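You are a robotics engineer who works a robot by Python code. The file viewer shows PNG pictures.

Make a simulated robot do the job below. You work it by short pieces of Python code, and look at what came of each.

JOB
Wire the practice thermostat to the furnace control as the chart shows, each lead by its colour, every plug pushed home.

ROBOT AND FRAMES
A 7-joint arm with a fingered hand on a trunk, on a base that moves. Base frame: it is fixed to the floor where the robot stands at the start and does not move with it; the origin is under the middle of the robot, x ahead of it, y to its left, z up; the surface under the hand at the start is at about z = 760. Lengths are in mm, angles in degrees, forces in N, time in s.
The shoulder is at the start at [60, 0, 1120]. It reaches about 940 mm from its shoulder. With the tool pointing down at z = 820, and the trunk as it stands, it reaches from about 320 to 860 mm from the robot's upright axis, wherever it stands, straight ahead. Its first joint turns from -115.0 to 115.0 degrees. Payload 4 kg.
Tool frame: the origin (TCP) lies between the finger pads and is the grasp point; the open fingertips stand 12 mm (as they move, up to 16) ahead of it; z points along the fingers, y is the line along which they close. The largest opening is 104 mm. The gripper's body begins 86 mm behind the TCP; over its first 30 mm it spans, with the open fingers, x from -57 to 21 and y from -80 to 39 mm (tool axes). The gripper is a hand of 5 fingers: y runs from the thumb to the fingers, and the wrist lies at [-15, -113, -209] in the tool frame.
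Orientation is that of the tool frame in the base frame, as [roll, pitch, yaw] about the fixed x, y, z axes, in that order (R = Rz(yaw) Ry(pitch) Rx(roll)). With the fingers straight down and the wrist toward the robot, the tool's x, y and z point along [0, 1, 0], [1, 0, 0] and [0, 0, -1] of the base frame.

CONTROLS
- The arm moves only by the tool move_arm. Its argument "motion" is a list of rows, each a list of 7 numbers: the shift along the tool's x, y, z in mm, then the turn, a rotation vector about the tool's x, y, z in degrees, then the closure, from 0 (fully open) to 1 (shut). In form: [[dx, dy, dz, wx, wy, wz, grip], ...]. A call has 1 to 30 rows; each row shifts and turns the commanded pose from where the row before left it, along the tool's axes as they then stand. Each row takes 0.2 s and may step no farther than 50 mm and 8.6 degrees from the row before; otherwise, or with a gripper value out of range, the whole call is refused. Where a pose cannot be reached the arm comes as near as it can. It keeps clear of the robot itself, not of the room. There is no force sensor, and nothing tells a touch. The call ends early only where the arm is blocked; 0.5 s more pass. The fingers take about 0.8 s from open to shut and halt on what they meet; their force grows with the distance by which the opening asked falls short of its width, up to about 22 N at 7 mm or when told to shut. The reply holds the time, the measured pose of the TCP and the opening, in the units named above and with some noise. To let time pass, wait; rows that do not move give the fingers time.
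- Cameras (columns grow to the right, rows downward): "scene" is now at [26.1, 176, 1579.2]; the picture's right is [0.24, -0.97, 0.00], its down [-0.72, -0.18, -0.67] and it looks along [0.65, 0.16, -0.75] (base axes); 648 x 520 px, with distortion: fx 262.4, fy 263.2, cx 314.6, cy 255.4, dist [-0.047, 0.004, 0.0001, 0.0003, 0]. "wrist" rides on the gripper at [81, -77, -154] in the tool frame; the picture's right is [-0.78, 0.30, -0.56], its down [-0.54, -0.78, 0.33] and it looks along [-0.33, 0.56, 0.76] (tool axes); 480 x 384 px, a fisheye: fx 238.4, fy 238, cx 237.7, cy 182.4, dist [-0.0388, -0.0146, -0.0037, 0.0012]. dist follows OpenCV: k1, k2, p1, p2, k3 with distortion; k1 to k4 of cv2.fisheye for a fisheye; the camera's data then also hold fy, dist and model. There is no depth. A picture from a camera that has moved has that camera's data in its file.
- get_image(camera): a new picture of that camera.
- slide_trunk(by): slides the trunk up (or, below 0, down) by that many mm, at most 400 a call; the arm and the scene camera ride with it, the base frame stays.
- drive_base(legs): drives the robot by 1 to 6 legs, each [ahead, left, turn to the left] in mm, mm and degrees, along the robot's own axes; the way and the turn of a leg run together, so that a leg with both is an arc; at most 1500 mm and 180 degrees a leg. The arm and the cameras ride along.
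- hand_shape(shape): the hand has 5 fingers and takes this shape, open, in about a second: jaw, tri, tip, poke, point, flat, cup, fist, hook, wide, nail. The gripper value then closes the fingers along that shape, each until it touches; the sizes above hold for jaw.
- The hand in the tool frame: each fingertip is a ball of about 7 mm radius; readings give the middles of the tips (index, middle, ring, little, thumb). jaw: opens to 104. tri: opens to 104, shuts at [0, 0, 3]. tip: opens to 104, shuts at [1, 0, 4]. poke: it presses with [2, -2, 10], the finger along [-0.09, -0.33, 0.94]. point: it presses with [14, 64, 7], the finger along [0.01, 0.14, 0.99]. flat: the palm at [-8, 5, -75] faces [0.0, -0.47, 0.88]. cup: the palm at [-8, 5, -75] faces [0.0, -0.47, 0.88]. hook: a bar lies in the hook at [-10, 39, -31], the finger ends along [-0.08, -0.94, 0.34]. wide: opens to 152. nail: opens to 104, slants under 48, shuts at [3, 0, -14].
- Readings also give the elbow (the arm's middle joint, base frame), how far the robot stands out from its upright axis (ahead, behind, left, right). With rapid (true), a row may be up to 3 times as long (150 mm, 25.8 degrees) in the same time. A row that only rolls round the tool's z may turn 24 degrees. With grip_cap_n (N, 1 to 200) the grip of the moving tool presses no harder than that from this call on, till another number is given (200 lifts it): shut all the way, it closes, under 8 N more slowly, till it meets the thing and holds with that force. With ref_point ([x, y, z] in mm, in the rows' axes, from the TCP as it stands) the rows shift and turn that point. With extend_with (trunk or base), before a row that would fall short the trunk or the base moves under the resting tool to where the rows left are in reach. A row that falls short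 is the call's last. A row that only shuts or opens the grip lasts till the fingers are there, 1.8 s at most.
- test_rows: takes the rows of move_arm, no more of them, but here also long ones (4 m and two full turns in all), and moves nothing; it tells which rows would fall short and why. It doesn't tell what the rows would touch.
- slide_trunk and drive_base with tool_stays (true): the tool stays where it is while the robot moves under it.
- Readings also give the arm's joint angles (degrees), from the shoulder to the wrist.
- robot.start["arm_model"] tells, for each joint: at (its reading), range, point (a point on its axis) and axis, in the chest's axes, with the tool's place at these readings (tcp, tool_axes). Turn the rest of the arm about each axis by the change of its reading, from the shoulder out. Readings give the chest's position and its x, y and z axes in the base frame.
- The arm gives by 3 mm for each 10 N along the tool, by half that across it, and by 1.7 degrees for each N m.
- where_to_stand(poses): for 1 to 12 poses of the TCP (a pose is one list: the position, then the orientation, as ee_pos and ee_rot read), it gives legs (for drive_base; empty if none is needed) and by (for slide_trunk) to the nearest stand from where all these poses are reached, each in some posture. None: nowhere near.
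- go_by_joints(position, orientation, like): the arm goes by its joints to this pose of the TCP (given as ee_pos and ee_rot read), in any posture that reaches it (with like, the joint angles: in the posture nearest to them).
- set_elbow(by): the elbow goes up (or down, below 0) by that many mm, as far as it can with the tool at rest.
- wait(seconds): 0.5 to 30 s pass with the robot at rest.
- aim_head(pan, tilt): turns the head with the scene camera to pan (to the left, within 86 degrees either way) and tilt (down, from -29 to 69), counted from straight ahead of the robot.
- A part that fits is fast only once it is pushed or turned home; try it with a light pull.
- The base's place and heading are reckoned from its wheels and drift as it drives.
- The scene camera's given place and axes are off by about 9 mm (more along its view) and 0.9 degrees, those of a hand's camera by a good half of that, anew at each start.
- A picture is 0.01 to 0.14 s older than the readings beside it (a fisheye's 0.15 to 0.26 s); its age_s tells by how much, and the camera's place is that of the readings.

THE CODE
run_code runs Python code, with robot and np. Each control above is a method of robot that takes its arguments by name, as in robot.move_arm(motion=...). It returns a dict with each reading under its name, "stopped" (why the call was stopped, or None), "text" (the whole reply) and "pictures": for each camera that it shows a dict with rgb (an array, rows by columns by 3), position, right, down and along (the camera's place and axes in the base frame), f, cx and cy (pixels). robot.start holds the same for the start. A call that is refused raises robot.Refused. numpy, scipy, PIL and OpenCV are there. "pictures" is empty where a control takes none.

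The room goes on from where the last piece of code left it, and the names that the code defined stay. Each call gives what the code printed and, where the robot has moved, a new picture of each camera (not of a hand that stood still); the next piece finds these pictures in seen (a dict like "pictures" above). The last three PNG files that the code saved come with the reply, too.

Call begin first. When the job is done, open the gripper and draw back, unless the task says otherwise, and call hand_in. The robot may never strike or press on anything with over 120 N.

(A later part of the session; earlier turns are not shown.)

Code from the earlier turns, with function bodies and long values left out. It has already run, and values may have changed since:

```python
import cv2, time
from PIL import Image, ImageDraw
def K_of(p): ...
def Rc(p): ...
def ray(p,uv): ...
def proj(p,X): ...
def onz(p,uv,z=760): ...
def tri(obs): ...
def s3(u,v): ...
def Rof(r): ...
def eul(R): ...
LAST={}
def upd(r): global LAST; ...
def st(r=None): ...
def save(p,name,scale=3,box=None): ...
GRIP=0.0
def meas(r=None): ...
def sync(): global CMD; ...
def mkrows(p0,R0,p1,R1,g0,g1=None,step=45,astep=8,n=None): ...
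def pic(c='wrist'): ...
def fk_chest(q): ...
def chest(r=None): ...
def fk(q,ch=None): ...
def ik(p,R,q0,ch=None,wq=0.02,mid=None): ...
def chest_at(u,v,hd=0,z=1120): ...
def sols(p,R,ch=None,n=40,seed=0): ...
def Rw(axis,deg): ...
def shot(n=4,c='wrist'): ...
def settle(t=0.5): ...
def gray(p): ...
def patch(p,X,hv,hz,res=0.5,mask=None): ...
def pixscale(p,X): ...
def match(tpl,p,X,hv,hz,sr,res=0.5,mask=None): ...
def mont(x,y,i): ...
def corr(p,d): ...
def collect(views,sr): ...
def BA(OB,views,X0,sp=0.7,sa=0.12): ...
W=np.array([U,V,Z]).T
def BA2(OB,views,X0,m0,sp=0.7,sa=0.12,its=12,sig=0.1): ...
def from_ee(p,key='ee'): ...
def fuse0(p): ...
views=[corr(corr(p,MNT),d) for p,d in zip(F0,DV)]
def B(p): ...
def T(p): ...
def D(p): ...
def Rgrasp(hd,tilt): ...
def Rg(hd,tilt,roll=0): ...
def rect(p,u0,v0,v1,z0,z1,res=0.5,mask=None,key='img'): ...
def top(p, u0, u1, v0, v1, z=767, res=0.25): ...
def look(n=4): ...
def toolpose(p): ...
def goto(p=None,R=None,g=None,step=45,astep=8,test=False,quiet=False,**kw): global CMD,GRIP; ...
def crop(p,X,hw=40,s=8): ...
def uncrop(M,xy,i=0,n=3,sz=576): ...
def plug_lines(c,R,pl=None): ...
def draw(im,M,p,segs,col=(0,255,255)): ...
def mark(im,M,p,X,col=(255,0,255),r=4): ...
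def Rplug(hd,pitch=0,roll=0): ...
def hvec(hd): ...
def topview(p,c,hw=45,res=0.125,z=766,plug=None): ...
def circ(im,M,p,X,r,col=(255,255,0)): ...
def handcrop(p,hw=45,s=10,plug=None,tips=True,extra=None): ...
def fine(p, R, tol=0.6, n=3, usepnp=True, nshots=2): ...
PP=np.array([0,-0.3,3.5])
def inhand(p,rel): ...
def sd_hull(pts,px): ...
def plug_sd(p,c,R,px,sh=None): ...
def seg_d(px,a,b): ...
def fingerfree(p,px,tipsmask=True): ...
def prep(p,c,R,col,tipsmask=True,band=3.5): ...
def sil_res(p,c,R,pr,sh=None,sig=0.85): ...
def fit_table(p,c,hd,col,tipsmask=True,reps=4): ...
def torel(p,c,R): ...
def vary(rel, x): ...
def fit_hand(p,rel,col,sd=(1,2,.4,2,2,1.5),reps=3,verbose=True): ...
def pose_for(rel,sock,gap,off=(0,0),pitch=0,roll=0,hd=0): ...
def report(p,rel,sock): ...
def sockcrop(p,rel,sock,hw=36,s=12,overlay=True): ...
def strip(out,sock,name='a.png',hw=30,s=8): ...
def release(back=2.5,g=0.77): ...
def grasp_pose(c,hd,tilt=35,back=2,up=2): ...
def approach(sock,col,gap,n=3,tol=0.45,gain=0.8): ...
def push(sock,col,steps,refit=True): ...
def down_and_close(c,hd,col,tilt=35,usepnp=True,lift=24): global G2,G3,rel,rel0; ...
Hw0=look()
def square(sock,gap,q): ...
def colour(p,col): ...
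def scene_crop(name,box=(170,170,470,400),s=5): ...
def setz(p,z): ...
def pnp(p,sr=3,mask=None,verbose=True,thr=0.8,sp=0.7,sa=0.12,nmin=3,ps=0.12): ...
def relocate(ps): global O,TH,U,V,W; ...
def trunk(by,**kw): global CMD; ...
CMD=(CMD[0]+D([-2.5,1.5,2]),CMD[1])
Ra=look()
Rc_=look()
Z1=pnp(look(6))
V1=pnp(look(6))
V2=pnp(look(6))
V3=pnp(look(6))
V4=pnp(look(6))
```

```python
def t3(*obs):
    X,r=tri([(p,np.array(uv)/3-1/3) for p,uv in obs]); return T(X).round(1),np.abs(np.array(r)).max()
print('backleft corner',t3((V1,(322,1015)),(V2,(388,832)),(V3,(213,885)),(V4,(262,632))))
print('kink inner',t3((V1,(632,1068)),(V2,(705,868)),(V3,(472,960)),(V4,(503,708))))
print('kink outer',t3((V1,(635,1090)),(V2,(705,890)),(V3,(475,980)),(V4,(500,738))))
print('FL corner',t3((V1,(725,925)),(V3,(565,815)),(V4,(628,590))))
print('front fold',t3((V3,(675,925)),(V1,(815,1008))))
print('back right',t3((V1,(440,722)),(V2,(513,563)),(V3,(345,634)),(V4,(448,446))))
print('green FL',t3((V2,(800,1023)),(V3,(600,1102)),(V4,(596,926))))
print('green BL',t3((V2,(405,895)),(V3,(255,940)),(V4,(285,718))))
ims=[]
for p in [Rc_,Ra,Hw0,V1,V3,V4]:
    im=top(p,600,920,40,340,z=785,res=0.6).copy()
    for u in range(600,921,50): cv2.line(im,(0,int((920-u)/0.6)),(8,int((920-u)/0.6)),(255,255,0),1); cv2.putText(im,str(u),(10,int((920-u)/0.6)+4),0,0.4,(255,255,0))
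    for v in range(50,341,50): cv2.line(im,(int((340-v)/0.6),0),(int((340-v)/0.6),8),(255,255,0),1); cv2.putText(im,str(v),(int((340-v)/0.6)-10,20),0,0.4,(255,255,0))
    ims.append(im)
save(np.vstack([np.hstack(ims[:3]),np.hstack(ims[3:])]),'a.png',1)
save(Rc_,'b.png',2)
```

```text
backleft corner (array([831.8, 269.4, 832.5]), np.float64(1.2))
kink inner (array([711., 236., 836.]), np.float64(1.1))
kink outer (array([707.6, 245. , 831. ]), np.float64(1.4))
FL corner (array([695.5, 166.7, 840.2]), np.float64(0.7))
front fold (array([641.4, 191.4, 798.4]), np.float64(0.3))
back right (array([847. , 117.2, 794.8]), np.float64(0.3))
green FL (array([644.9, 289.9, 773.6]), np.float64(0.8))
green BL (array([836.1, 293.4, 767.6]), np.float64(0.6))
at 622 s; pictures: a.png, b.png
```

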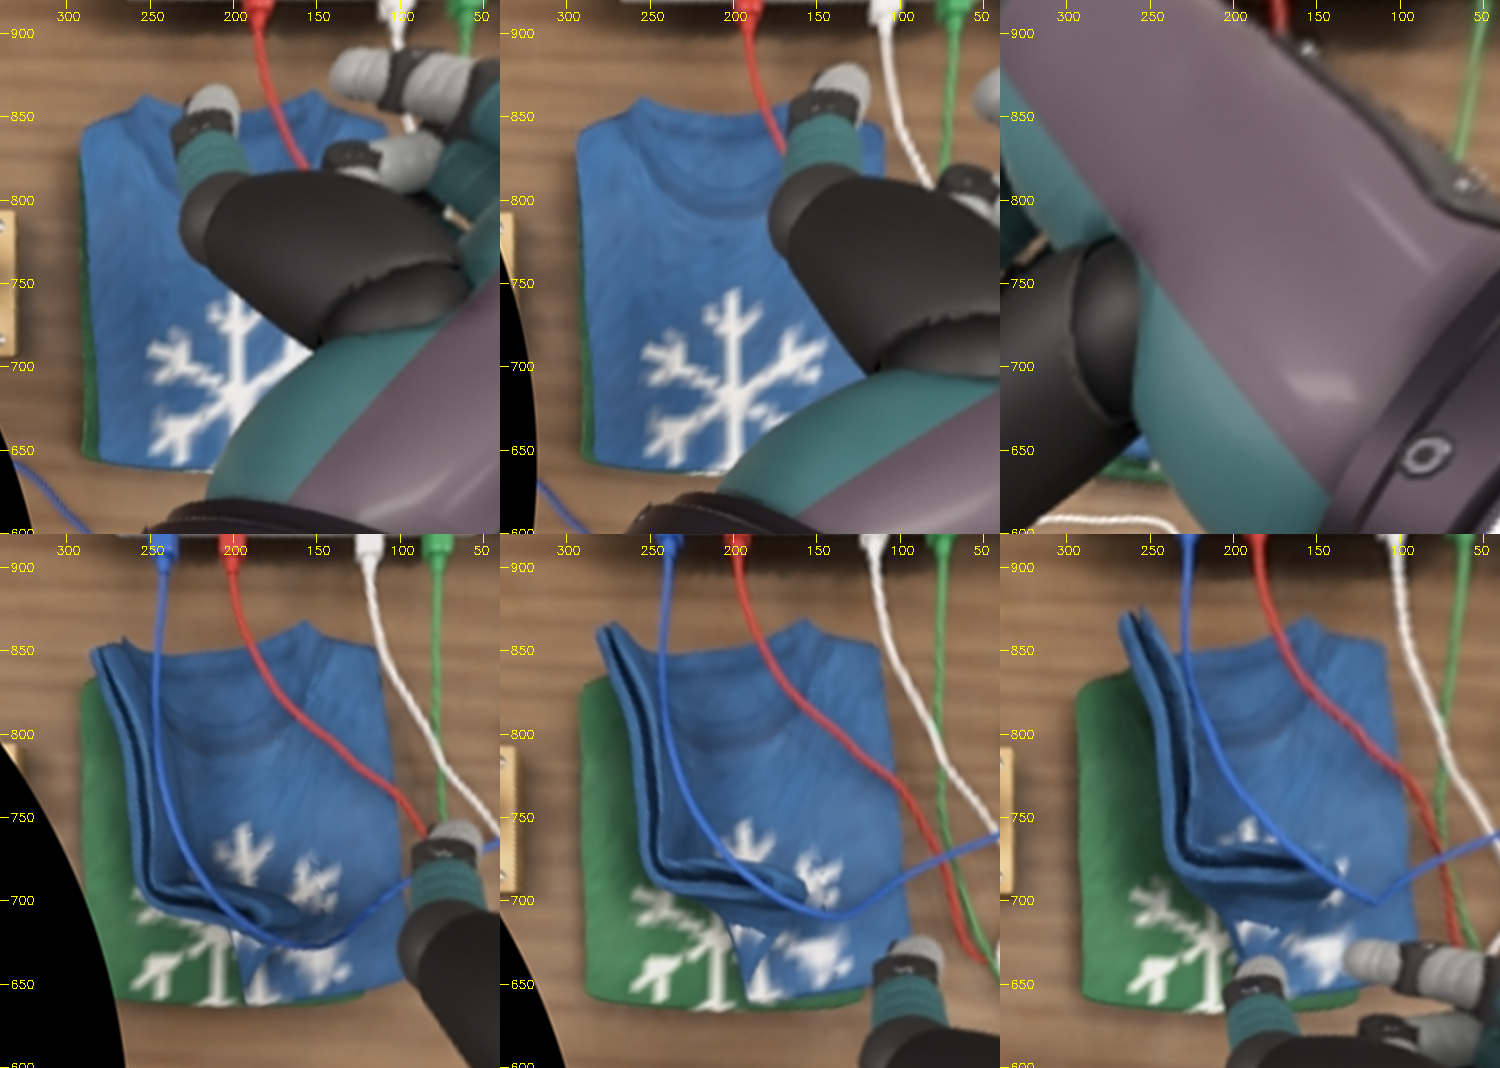

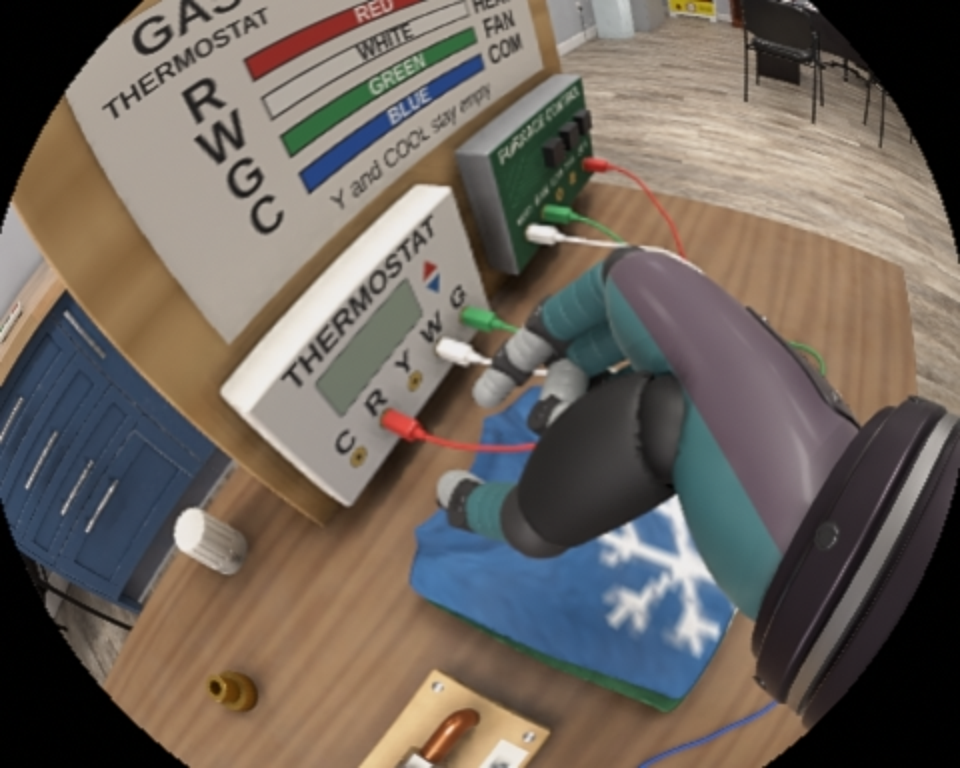

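```python
def curve3(pa,A,pb,Bp):
    Bp=np.array(Bp,float); s=np.r_[0,np.cumsum(np.linalg.norm(np.diff(Bp,axis=0),axis=1))]; ss=np.linspace(0,s[-1],400)
    Bd=np.c_[np.interp(ss,s,Bp[:,0]),np.interp(ss,s,Bp[:,1])]/3-1/3
    res=[]
    for a in A:
        zs=np.arange(770,900,0.5); X=np.array([onz(pa,np.array(a)/3-1/3,z)[0] for z in zs]); uv=proj(pb,X)
        d=np.linalg.norm(uv[:,None]-Bd[None],axis=2).min(1); i=d.argmin(); res.append(T(X[i])); print(a,T(X[i]).round(0),d[i].round(1))
    return res
cordV4=[(250,540),(300,580),(350,612),(400,625),(450,627),(500,622),(550,610),(600,595),(650,577),(672,566),(667,520),(672,460),(683,380),(678,320),(650,260),(610,215)]
cordV3=[(200,800),(260,850),(320,882),(380,896),(440,896),(500,880),(550,852),(590,815),(608,770),(598,715),(586,650),(586,520)]
print('cord'); cord=curve3(V3,cordV3,V4,cordV4)
print('gap between layers'); e=curve3(V3,[(230,888),(280,895),(330,912),(380,930),(430,955),(470,965),(495,935),(520,885),(545,850)],V4,[(270,625),(320,632),(370,645),(420,668),(465,698),(503,714),(530,690),(560,645),(600,612),(630,592)])
print(LAST['fingertips'],LAST['width'])
```

```text
cord
(200, 800) [863. 236. 824.] 0.1
(260, 850) [813. 238. 838.] 0.2
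(320, 882) [777. 236. 846.] 0.1
(380, 896) [747. 228. 856.] 0.3
(440, 896) [723. 217. 866.] 0.2
(500, 880) [704. 202. 873.] 0.2
(550, 852) [692. 186. 871.] 0.2
(590, 815) [685. 167. 860.] 0.0
(608, 770) [688. 140. 828.] 0.5
(598, 715) [707. 107. 792.] 0.1
(586, 650) [706. 110. 872.] 0.0
(586, 520) [760.  -9. 772.] 0.6
gap between layers
(230, 888) [820. 263. 838.] 0.1
(280, 895) [795. 251. 838.] 0.1
(330, 912) [769. 245. 844.] 0.1
(380, 930) [747. 242. 843.] 0.1
(430, 955) [725. 242. 842.] 0.1
(470, 965) [710. 239. 840.] 0.1
(495, 935) [704. 223. 847.] 0.0
(520, 885) [701. 200. 851.] 0.1
(545, 850) [697. 184. 847.] 0.1
[[0.1, 17.6, 3.3], [-9.6, -2.8, -46.5], [-24.6, -7.0, -55.5], [-36.4, -8.9, -62.0], [-0.2, -18.6, 2.4]] 22.6
at 622 s; pictures: none, as the robot has not moved
```

```python
Rs=Rg(25,15,-33); print(np.round(W.T@Rs,2)); print('PP',PP)
P0=np.array([714,237,830.])
for P in [P0,np.array([715,276,803.])]:
    print('wrist',T(B(P)+Rs@[-15,-113,-209]),'cam',T(B(P)+Rs@[81,-77,-154]),'body',[T(B(P)+Rs@[x,y,-86]).round(0) for x in(-57,21) for y in(-80,39)])
pre=B(P0)-Rs[:,2]*70
goto(pre+[0,0,20],Rs,test=True)
t=robot.test_rows(motion=mkrows(CMD[0],CMD[1],pre,Rs,GRIP,None,45,8)+mkrows(pre,Rs,B(P0),Rs,GRIP,None,45,8)+mkrows(B(P0),Rs,B([715,276,803.]),Rs,GRIP,None,45,8)); print(t['text'])
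```

```text
[[ 0.82  0.35  0.46]
 [ 0.54 -0.76 -0.37]
 [ 0.22  0.54 -0.81]]
PP [ 0.  -0.3  3.5]
wrist [566.22 391.64 934.51] cam [682.43 395.52 930.4 ] body [array([600., 299., 844.]), array([642., 208., 909.]), array([663., 341., 861.]), array([706., 250., 925.])]
wrist [567.22 430.64 907.51] cam [683.43 434.52 903.4 ] body [array([601., 338., 817.]), array([643., 247., 882.]), array([664., 380., 834.]), array([707., 289., 898.])]
every row is in reach
fingertips at the last pose, as now bent (base frame): [[595.0, 429.0, 914.0], [551.0, 447.0, 942.0], [533.0, 440.0, 944.0], [522.0, 434.0, 946.0], [575.0, 451.0, 895.0]]
every row is in reach
fingertips at the last pose, as now bent (base frame): [[622.0, 450.0, 810.0], [578.0, 468.0, 838.0], [561.0, 461.0, 840.0], [550.0, 456.0, 842.0], [602.0, 473.0, 791.0]]
at 622 s; pictures: scene, wrist
```

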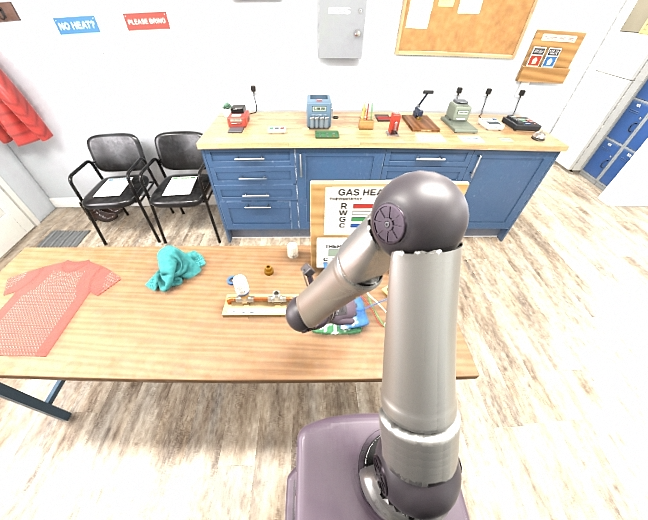

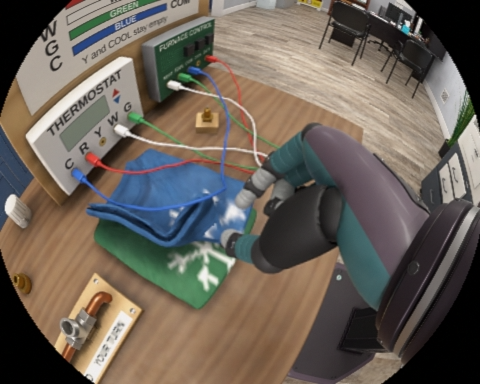

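```python
pre=B(P0)-Rs[:,2]*60
goto(pre+[0,0,35],Rs,g=0.72,step=25)
goto(pre,Rs,step=15); settle()
U1=pnp(look(5)); 
def mark(p,pts,name,scale=3,box=None):
    im=cv2.resize(p['rgb'],None,fx=scale,fy=scale,interpolation=cv2.INTER_CUBIC)
    for X in pts:
        uv=(proj(p,B(np.array(X,float)))[0]+0.5)*scale; cv2.circle(im,(int(uv[0]),int(uv[1])),5,(255,255,0),1)
    if box: im=im[box[1]*scale:box[3]*scale,box[0]*scale:box[2]*scale]
    Image.fromarray(im).save(name)
tips=[T(B(P0)+Rs@np.array(LAST['fingertips'][i])) for i in (0,4)]; print(tips,LAST['width'])
mark(U1,[P0]+tips,'a.png')
```

```text
at [686.01 257.82 913.4 ] err [-0.58 -1.22 -0.21] aerr [-0.01  0.75 -0.54] w 30.6 q [-27.2, 53.1, 18.3, 106.4, 92.7, -86.2, -8.8]
at [685.98 259.18 878.  ] err [-0.61  0.14 -0.61] aerr [ 0.07  0.45 -0.46] w 30.6 q [-28.1, 58.5, 17.2, 104.4, 91.3, -85.8, -5.3]
pnp n 40 med px 0.043 tcp shift [-0.29  0.33  0.58] rot [-0.16  0.07 -0.02]
[array([723.51, 220.09, 837.85]), array([707.77, 254.2 , 815.1 ])] 30.6
at 625 s; pictures: scene, wrist, a.png
```

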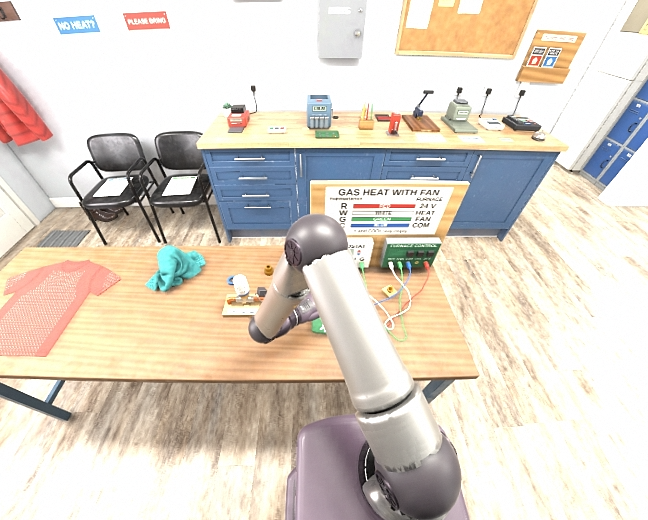

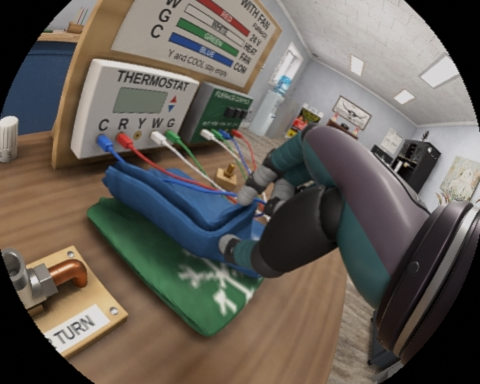

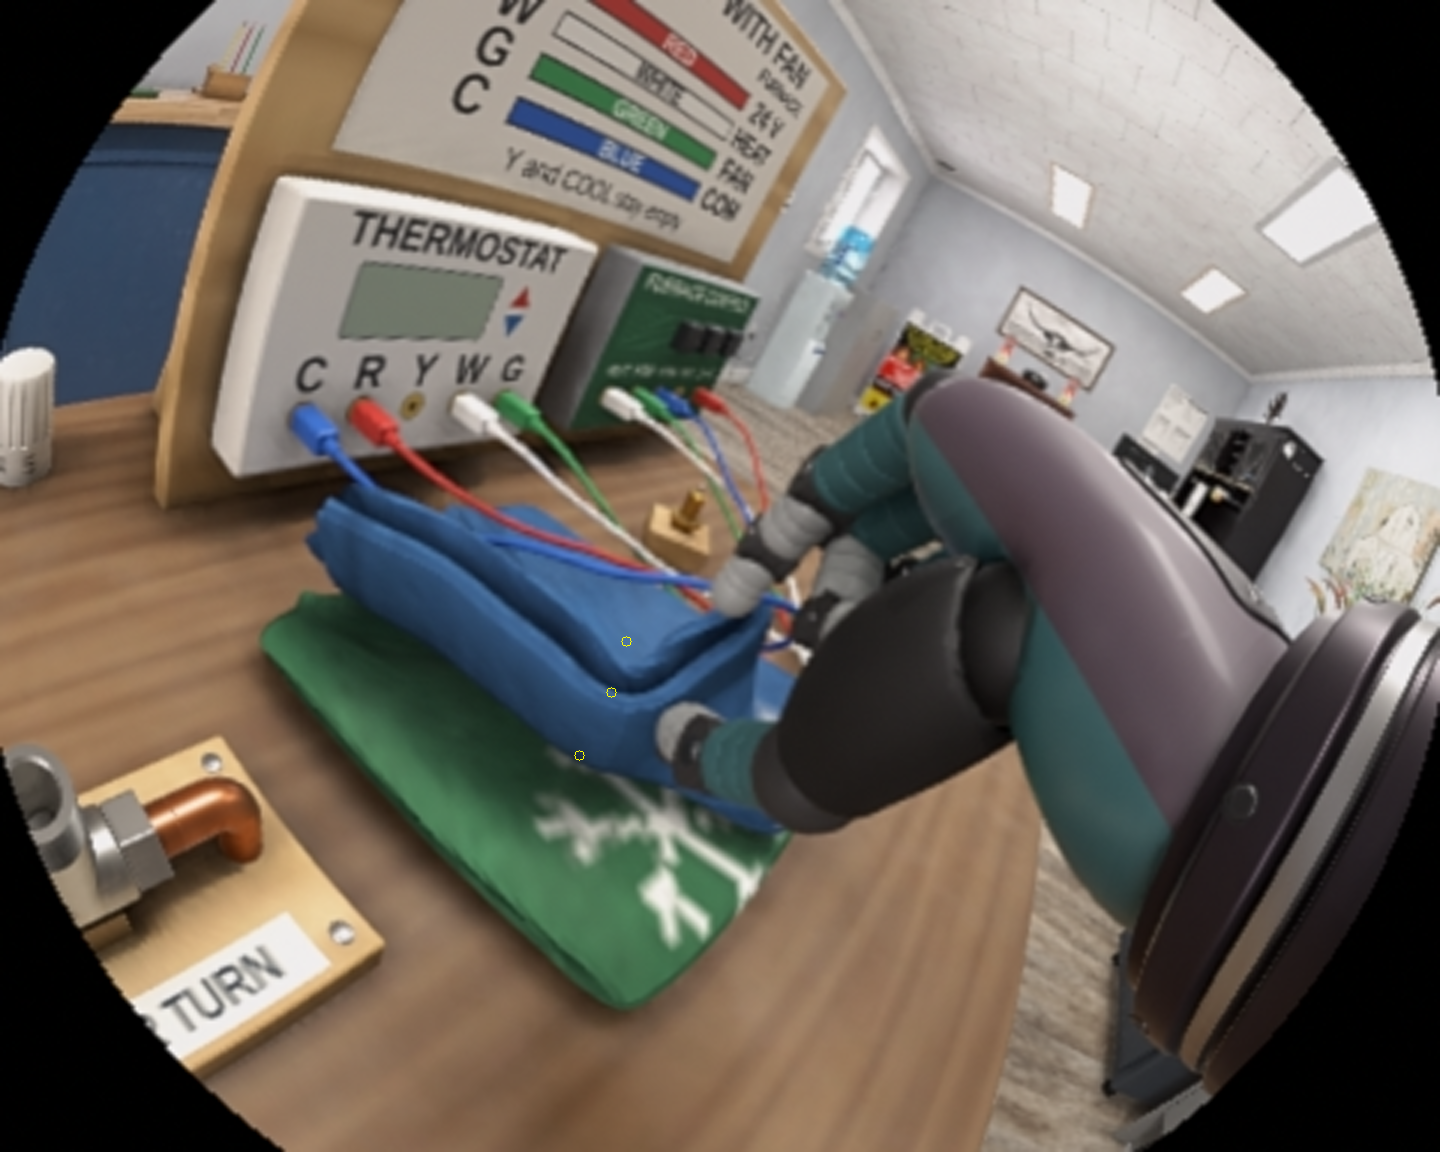

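```python
P0=np.array([720,237,828.])
goto(B(P0)-Rs[:,2]*35,Rs,g=0.68,step=10); settle(); U2=look(3)
goto(B(P0),Rs,step=7); settle(); U3=look(3)
save(U2,'a.png',4,(120,120,340,300)); save(U3,'b.png',4,(120,120,340,300)); print(LAST['width'],LAST['fingertips'])
```

```text
at [702.5  249.23 857.  ] err [-1.51 -0.63  0.65] aerr [ 0.18  0.64 -0.52] w 35.4 q [-27.1, 62.1, 15.6, 101.4, 89.1, -84.1, -5.1]
at [719.06 236.46 828.8 ] err [-0.94 -0.54  0.8 ] aerr [-0.06  0.48 -0.49] w 35.5 q [-25.9, 66.5, 13.6, 98.1, 86.4, -82.1, -4.3]
35.5 [[0.7, 23.6, 3.7], [-9.6, -2.8, -46.5], [-24.6, -7.0, -55.5], [-36.4, -8.9, -62.0], [0.7, -25.1, 2.9]]
at 628 s; pictures: scene, wrist, a.png, b.png
```

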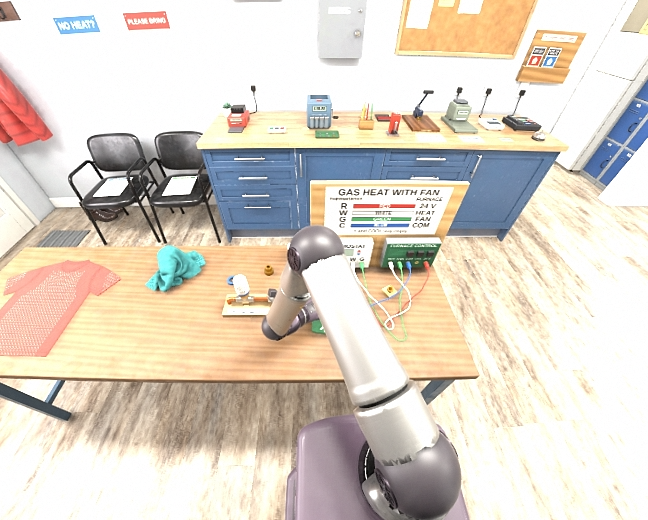

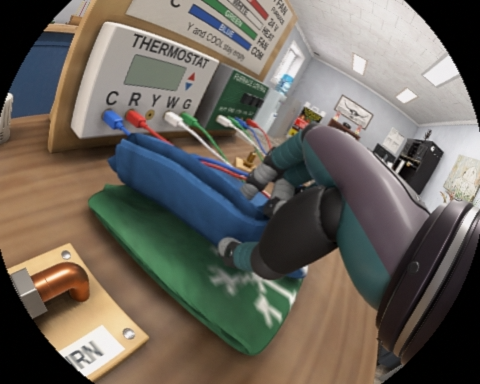

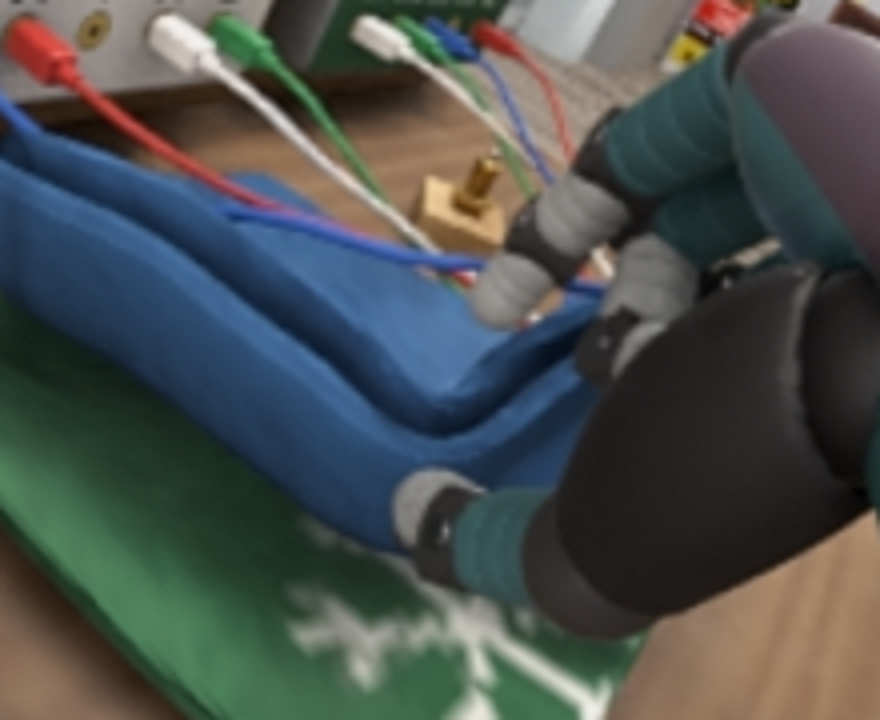

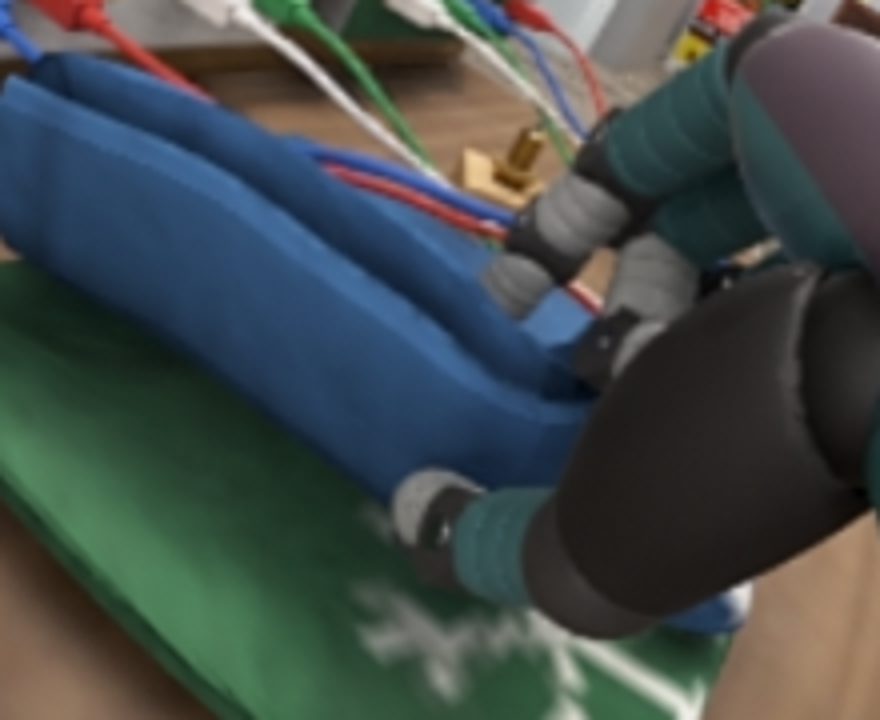

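```python
goto(CMD[0]+Rs[:,2]*5,Rs,step=5,quiet=True)
goto(g=0.85,grip_cap_n=8,quiet=True); goto(g=1.0,grip_cap_n=8,quiet=True); settle()
U4=look(3); print(LAST['width'],LAST['fingertips'])
goto(B([719,256,825]),Rs,step=6); settle(); U5=look(3); print(LAST['width'])
save(U4,'a.png',4,(60,100,340,340)); save(U5,'b.png',4,(60,100,340,340))
```

```text
20.8 [[0.2, 16.5, 2.9], [-8.3, -2.5, -54.9], [-24.7, -5.4, -63.3], [-35.9, -6.0, -68.1], [1.4, -17.9, 2.7]]
at [718.28 256.94 825.2 ] err [-0.72  0.94  0.2 ] aerr [ 0.07  0.45 -0.46] w 20.8 q [-27.6, 67.8, 14.6, 95.6, 87.9, -83.5, -5.3]
20.8
at 633 s; pictures: scene, wrist, a.png, b.png
```

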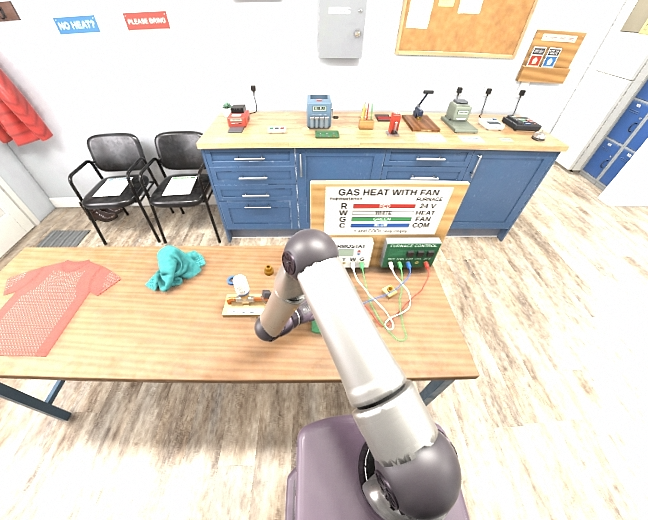

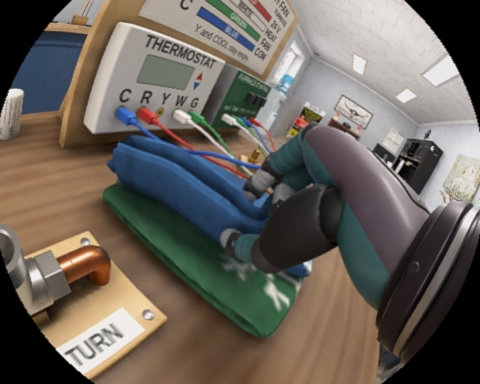

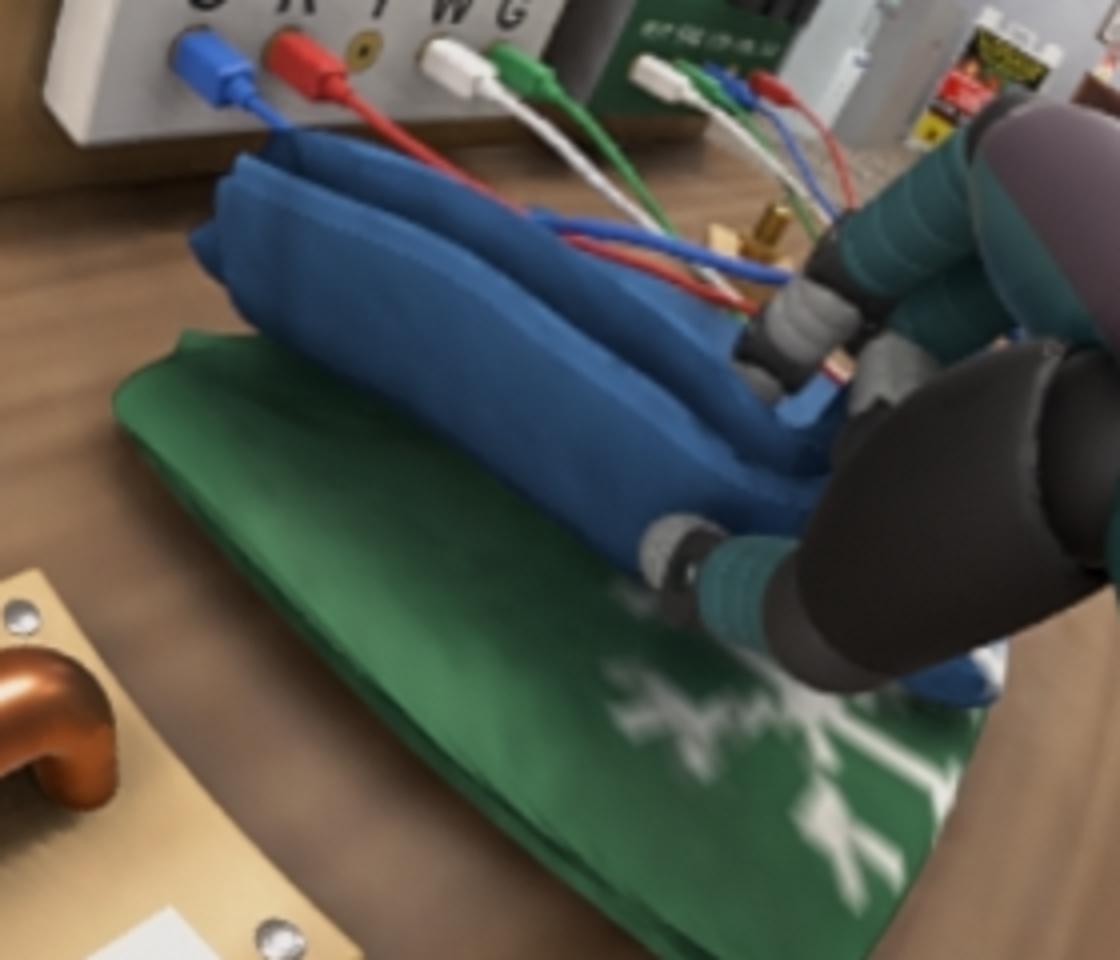

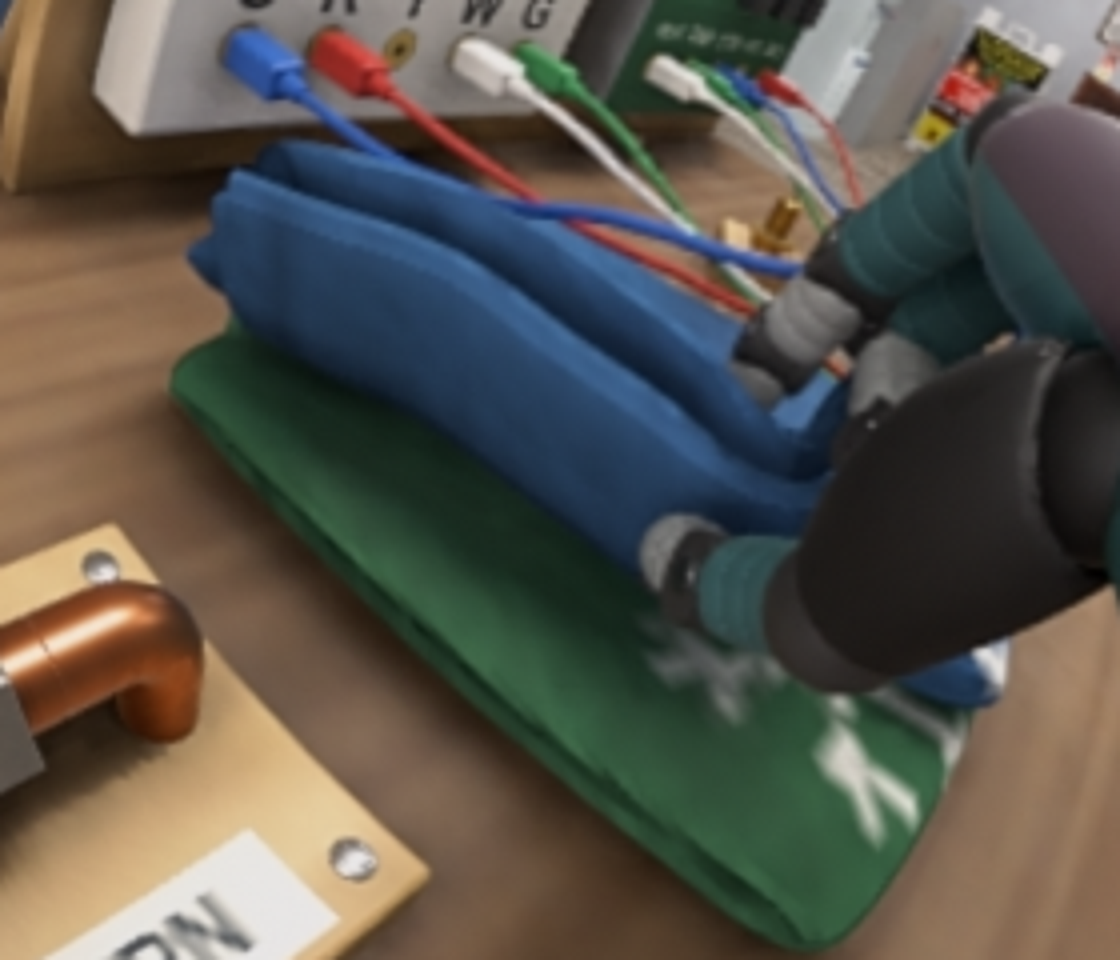

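```python
goto(B([718,261,813]),Rs,step=4); settle(); U6=look(3); print(LAST['width'])
goto(B([717,265,803]),Rs,step=4); settle(); U7=look(3); print(LAST['width'])
save(U6,'a.png',4,(60,100,340,340)); save(U7,'b.png',4,(60,100,340,340))
scene_crop('c.png',(275,255,425,360),6)
```

```text
at [716.82 260.26 821.8 ] err [-1.18 -0.74  8.8 ] aerr [-0.83  0.22 -0.66] w 17.4 q [-28.3, 69.1, 14.6, 94.1, 88.3, -84.7, -5.6]
time_s: 634.6
ee_pos: [618.2, 447.6, 821.8]
ee_rot: [145.5, -11.9, 48.5]
width: 17.4
shape: tip
fingertips: [[0.1, 16.7, 4.2], [-9.2, -1.6, -56.5], [-24.6, -5.3, -65.3], [-37.6, -5.2, -69.9], [-0.1, -14.5, 2.6]]
joint angles: [-28.3, 69.1, 14.6, 94.1, 88.3, -84.7, -5.6]
elbow: [424.0, 428.8, 1249.1]
joints allow a turn about the tool's z of: [230.0, -330.0]
trunk travel left (down, up): [-706.0, 284.0]
robot x, y, heading: [131.6, 185.3, 15.7]
stands out: [557.0, 276.0, 344.0, 276.0]
chest position: [129.3, 188.0, 1123.6]
chest axes: [[0.9638, 0.2667, -0.0002], [-0.2667, 0.9638, -0.0013], [-0.0001, 0.0013, 1.0]]
head pan, tilt: [0.1, 44.9]
17.2
at [715.  266.7 817.2] err [-2.   1.7 14.2] aerr [-1.02 -0.02 -0.62] w 17.1 q [-29.0, 70.4, 14.7, 92.8, 88.4, -85.3, -5.5]
time_s: 636.0
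ee_pos: [614.7, 453.3, 817.2]
ee_rot: [145.2, -12.0, 48.6]
width: 17.1
shape: tip
fingertips: [[0.3, 17.6, 2.6], [-9.2, -1.4, -56.9], [-24.6, -5.3, -65.3], [-37.6, -5.2, -69.9], [0.7, -14.9, 3.1]]
joint angles: [-29.0, 70.4, 14.7, 92.8, 88.4, -85.3, -5.5]
elbow: [422.1, 433.6, 1239.7]
joints allow a turn about the tool's z of: [230.0, -330.0]
trunk travel left (down, up): [-706.0, 284.0]
robot x, y, heading: [131.6, 185.4, 15.7]
stands out: [556.0, 276.0, 351.0, 276.0]
chest position: [131.2, 188.8, 1125.2]
chest axes: [[0.9637, 0.2669, 0.0003], [-0.2669, 0.9637, -0.0015], [-0.0007, 0.0014, 1.0]]
head pan, tilt: [0.1, 44.9]
17.0
at 637 s; pictures: scene, wrist, a.png, b.png, c.png
```

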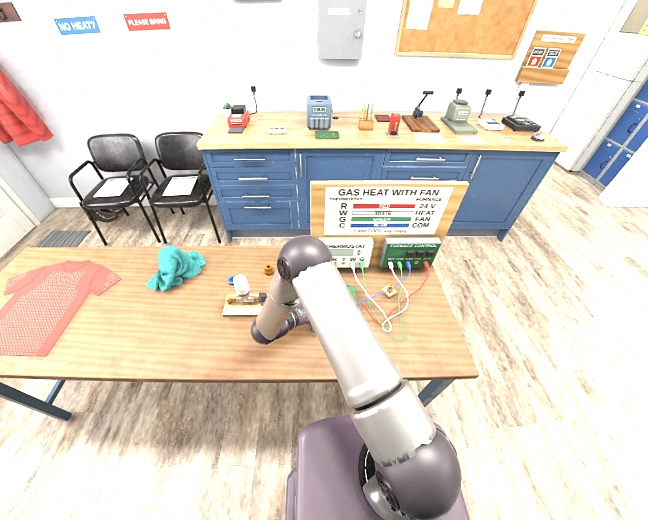

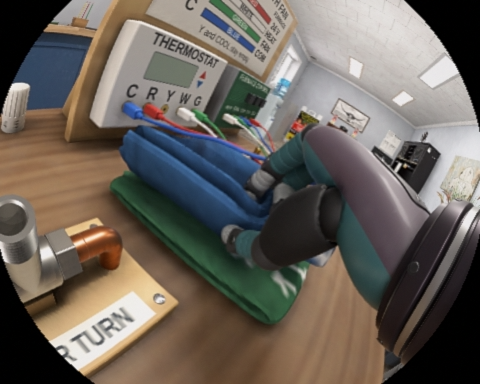

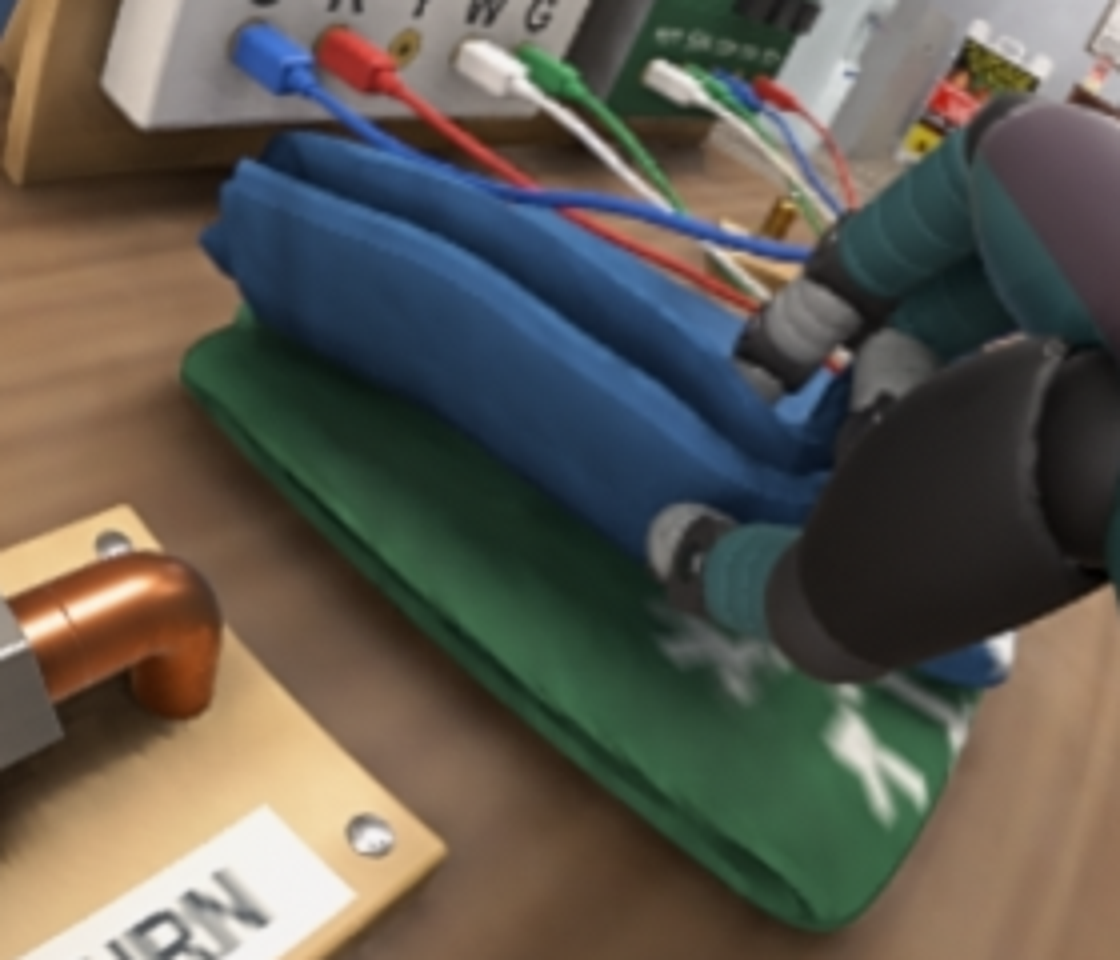

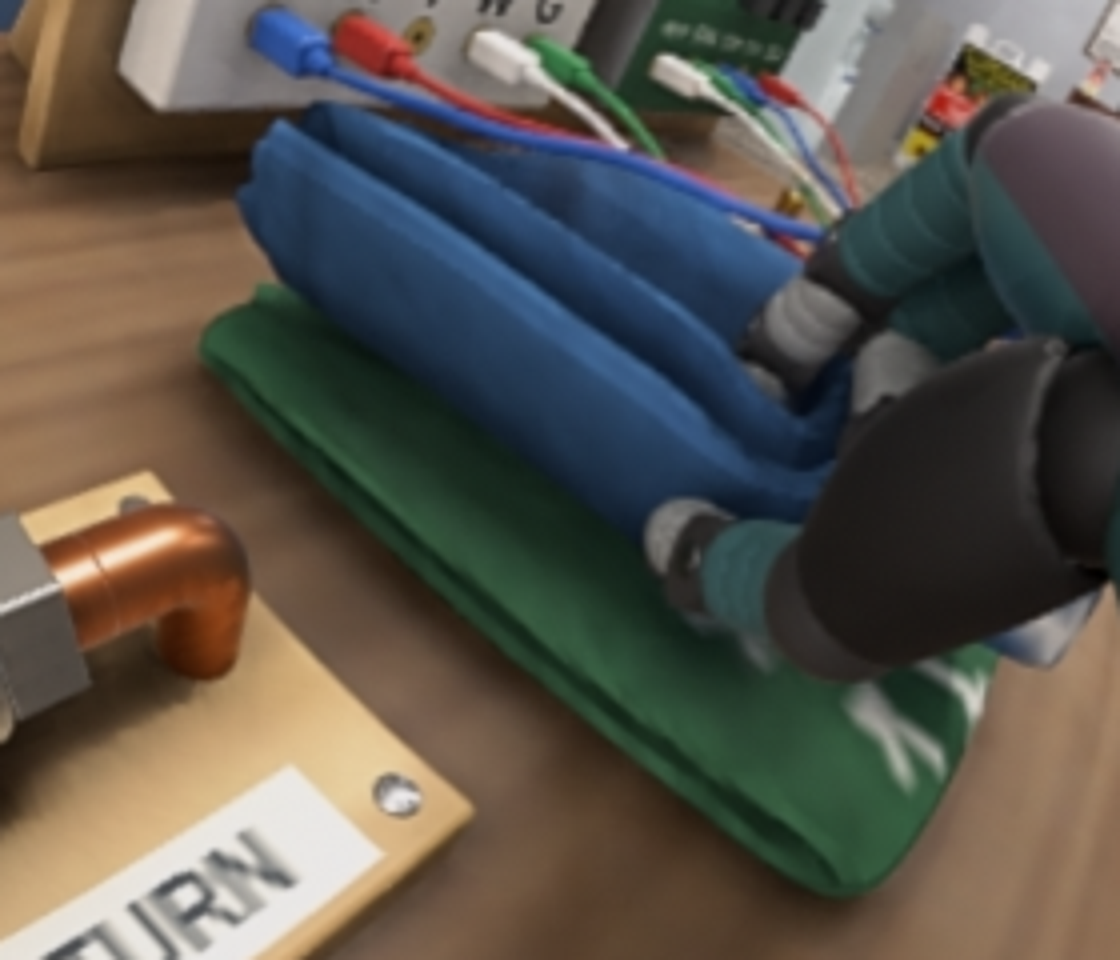

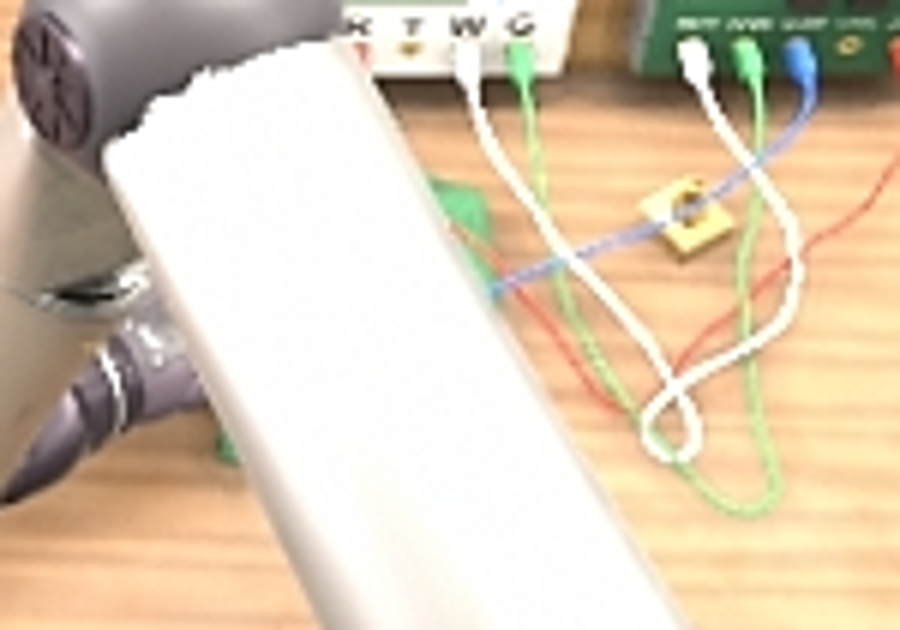

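```python
goto(B([718,260,826]),Rs,step=8); settle(); U8=look(2); print(LAST['width'])
goto(B([720,248,827]),Rs,step=6); settle(); U9=look(2); print(LAST['width'])
goto(g=0.68,quiet=True); settle(); U10=look(2)
goto(CMD[0]-Rs[:,2]*60,Rs,step=10); settle(); U11=look(3)
ims=[cv2.resize(p['rgb'][80:350,50:350],None,fx=2.5,fy=2.5,interpolation=cv2.INTER_CUBIC) for p in (U8,U9,U10,U11)]
save(np.vstack([np.hstack(ims[:2]),np.hstack(ims[2:])]),'a.png',1)
```

```text
at [716.55 260.75 826.1 ] err [-1.45  0.75  0.1 ] aerr [ 0.24  0.56 -0.42] w 18.5 q [-27.8, 67.7, 14.9, 95.5, 88.2, -83.8, -5.6]
18.5
at [718.19 248.14 826.4 ] err [-1.81  0.14 -0.6 ] aerr [ 0.24  0.56 -0.42] w 17.1 q [-26.7, 67.1, 14.2, 96.9, 87.2, -82.8, -4.9]
17.1
at [691.91 269.56 877.4 ] err [-0.67 -0.48  1.79] aerr [ 0.24  0.56 -0.42] w 31.7 q [-28.7, 59.6, 17.5, 102.0, 91.7, -86.3, -6.6]
at 644 s; pictures: scene, wrist, a.png
```

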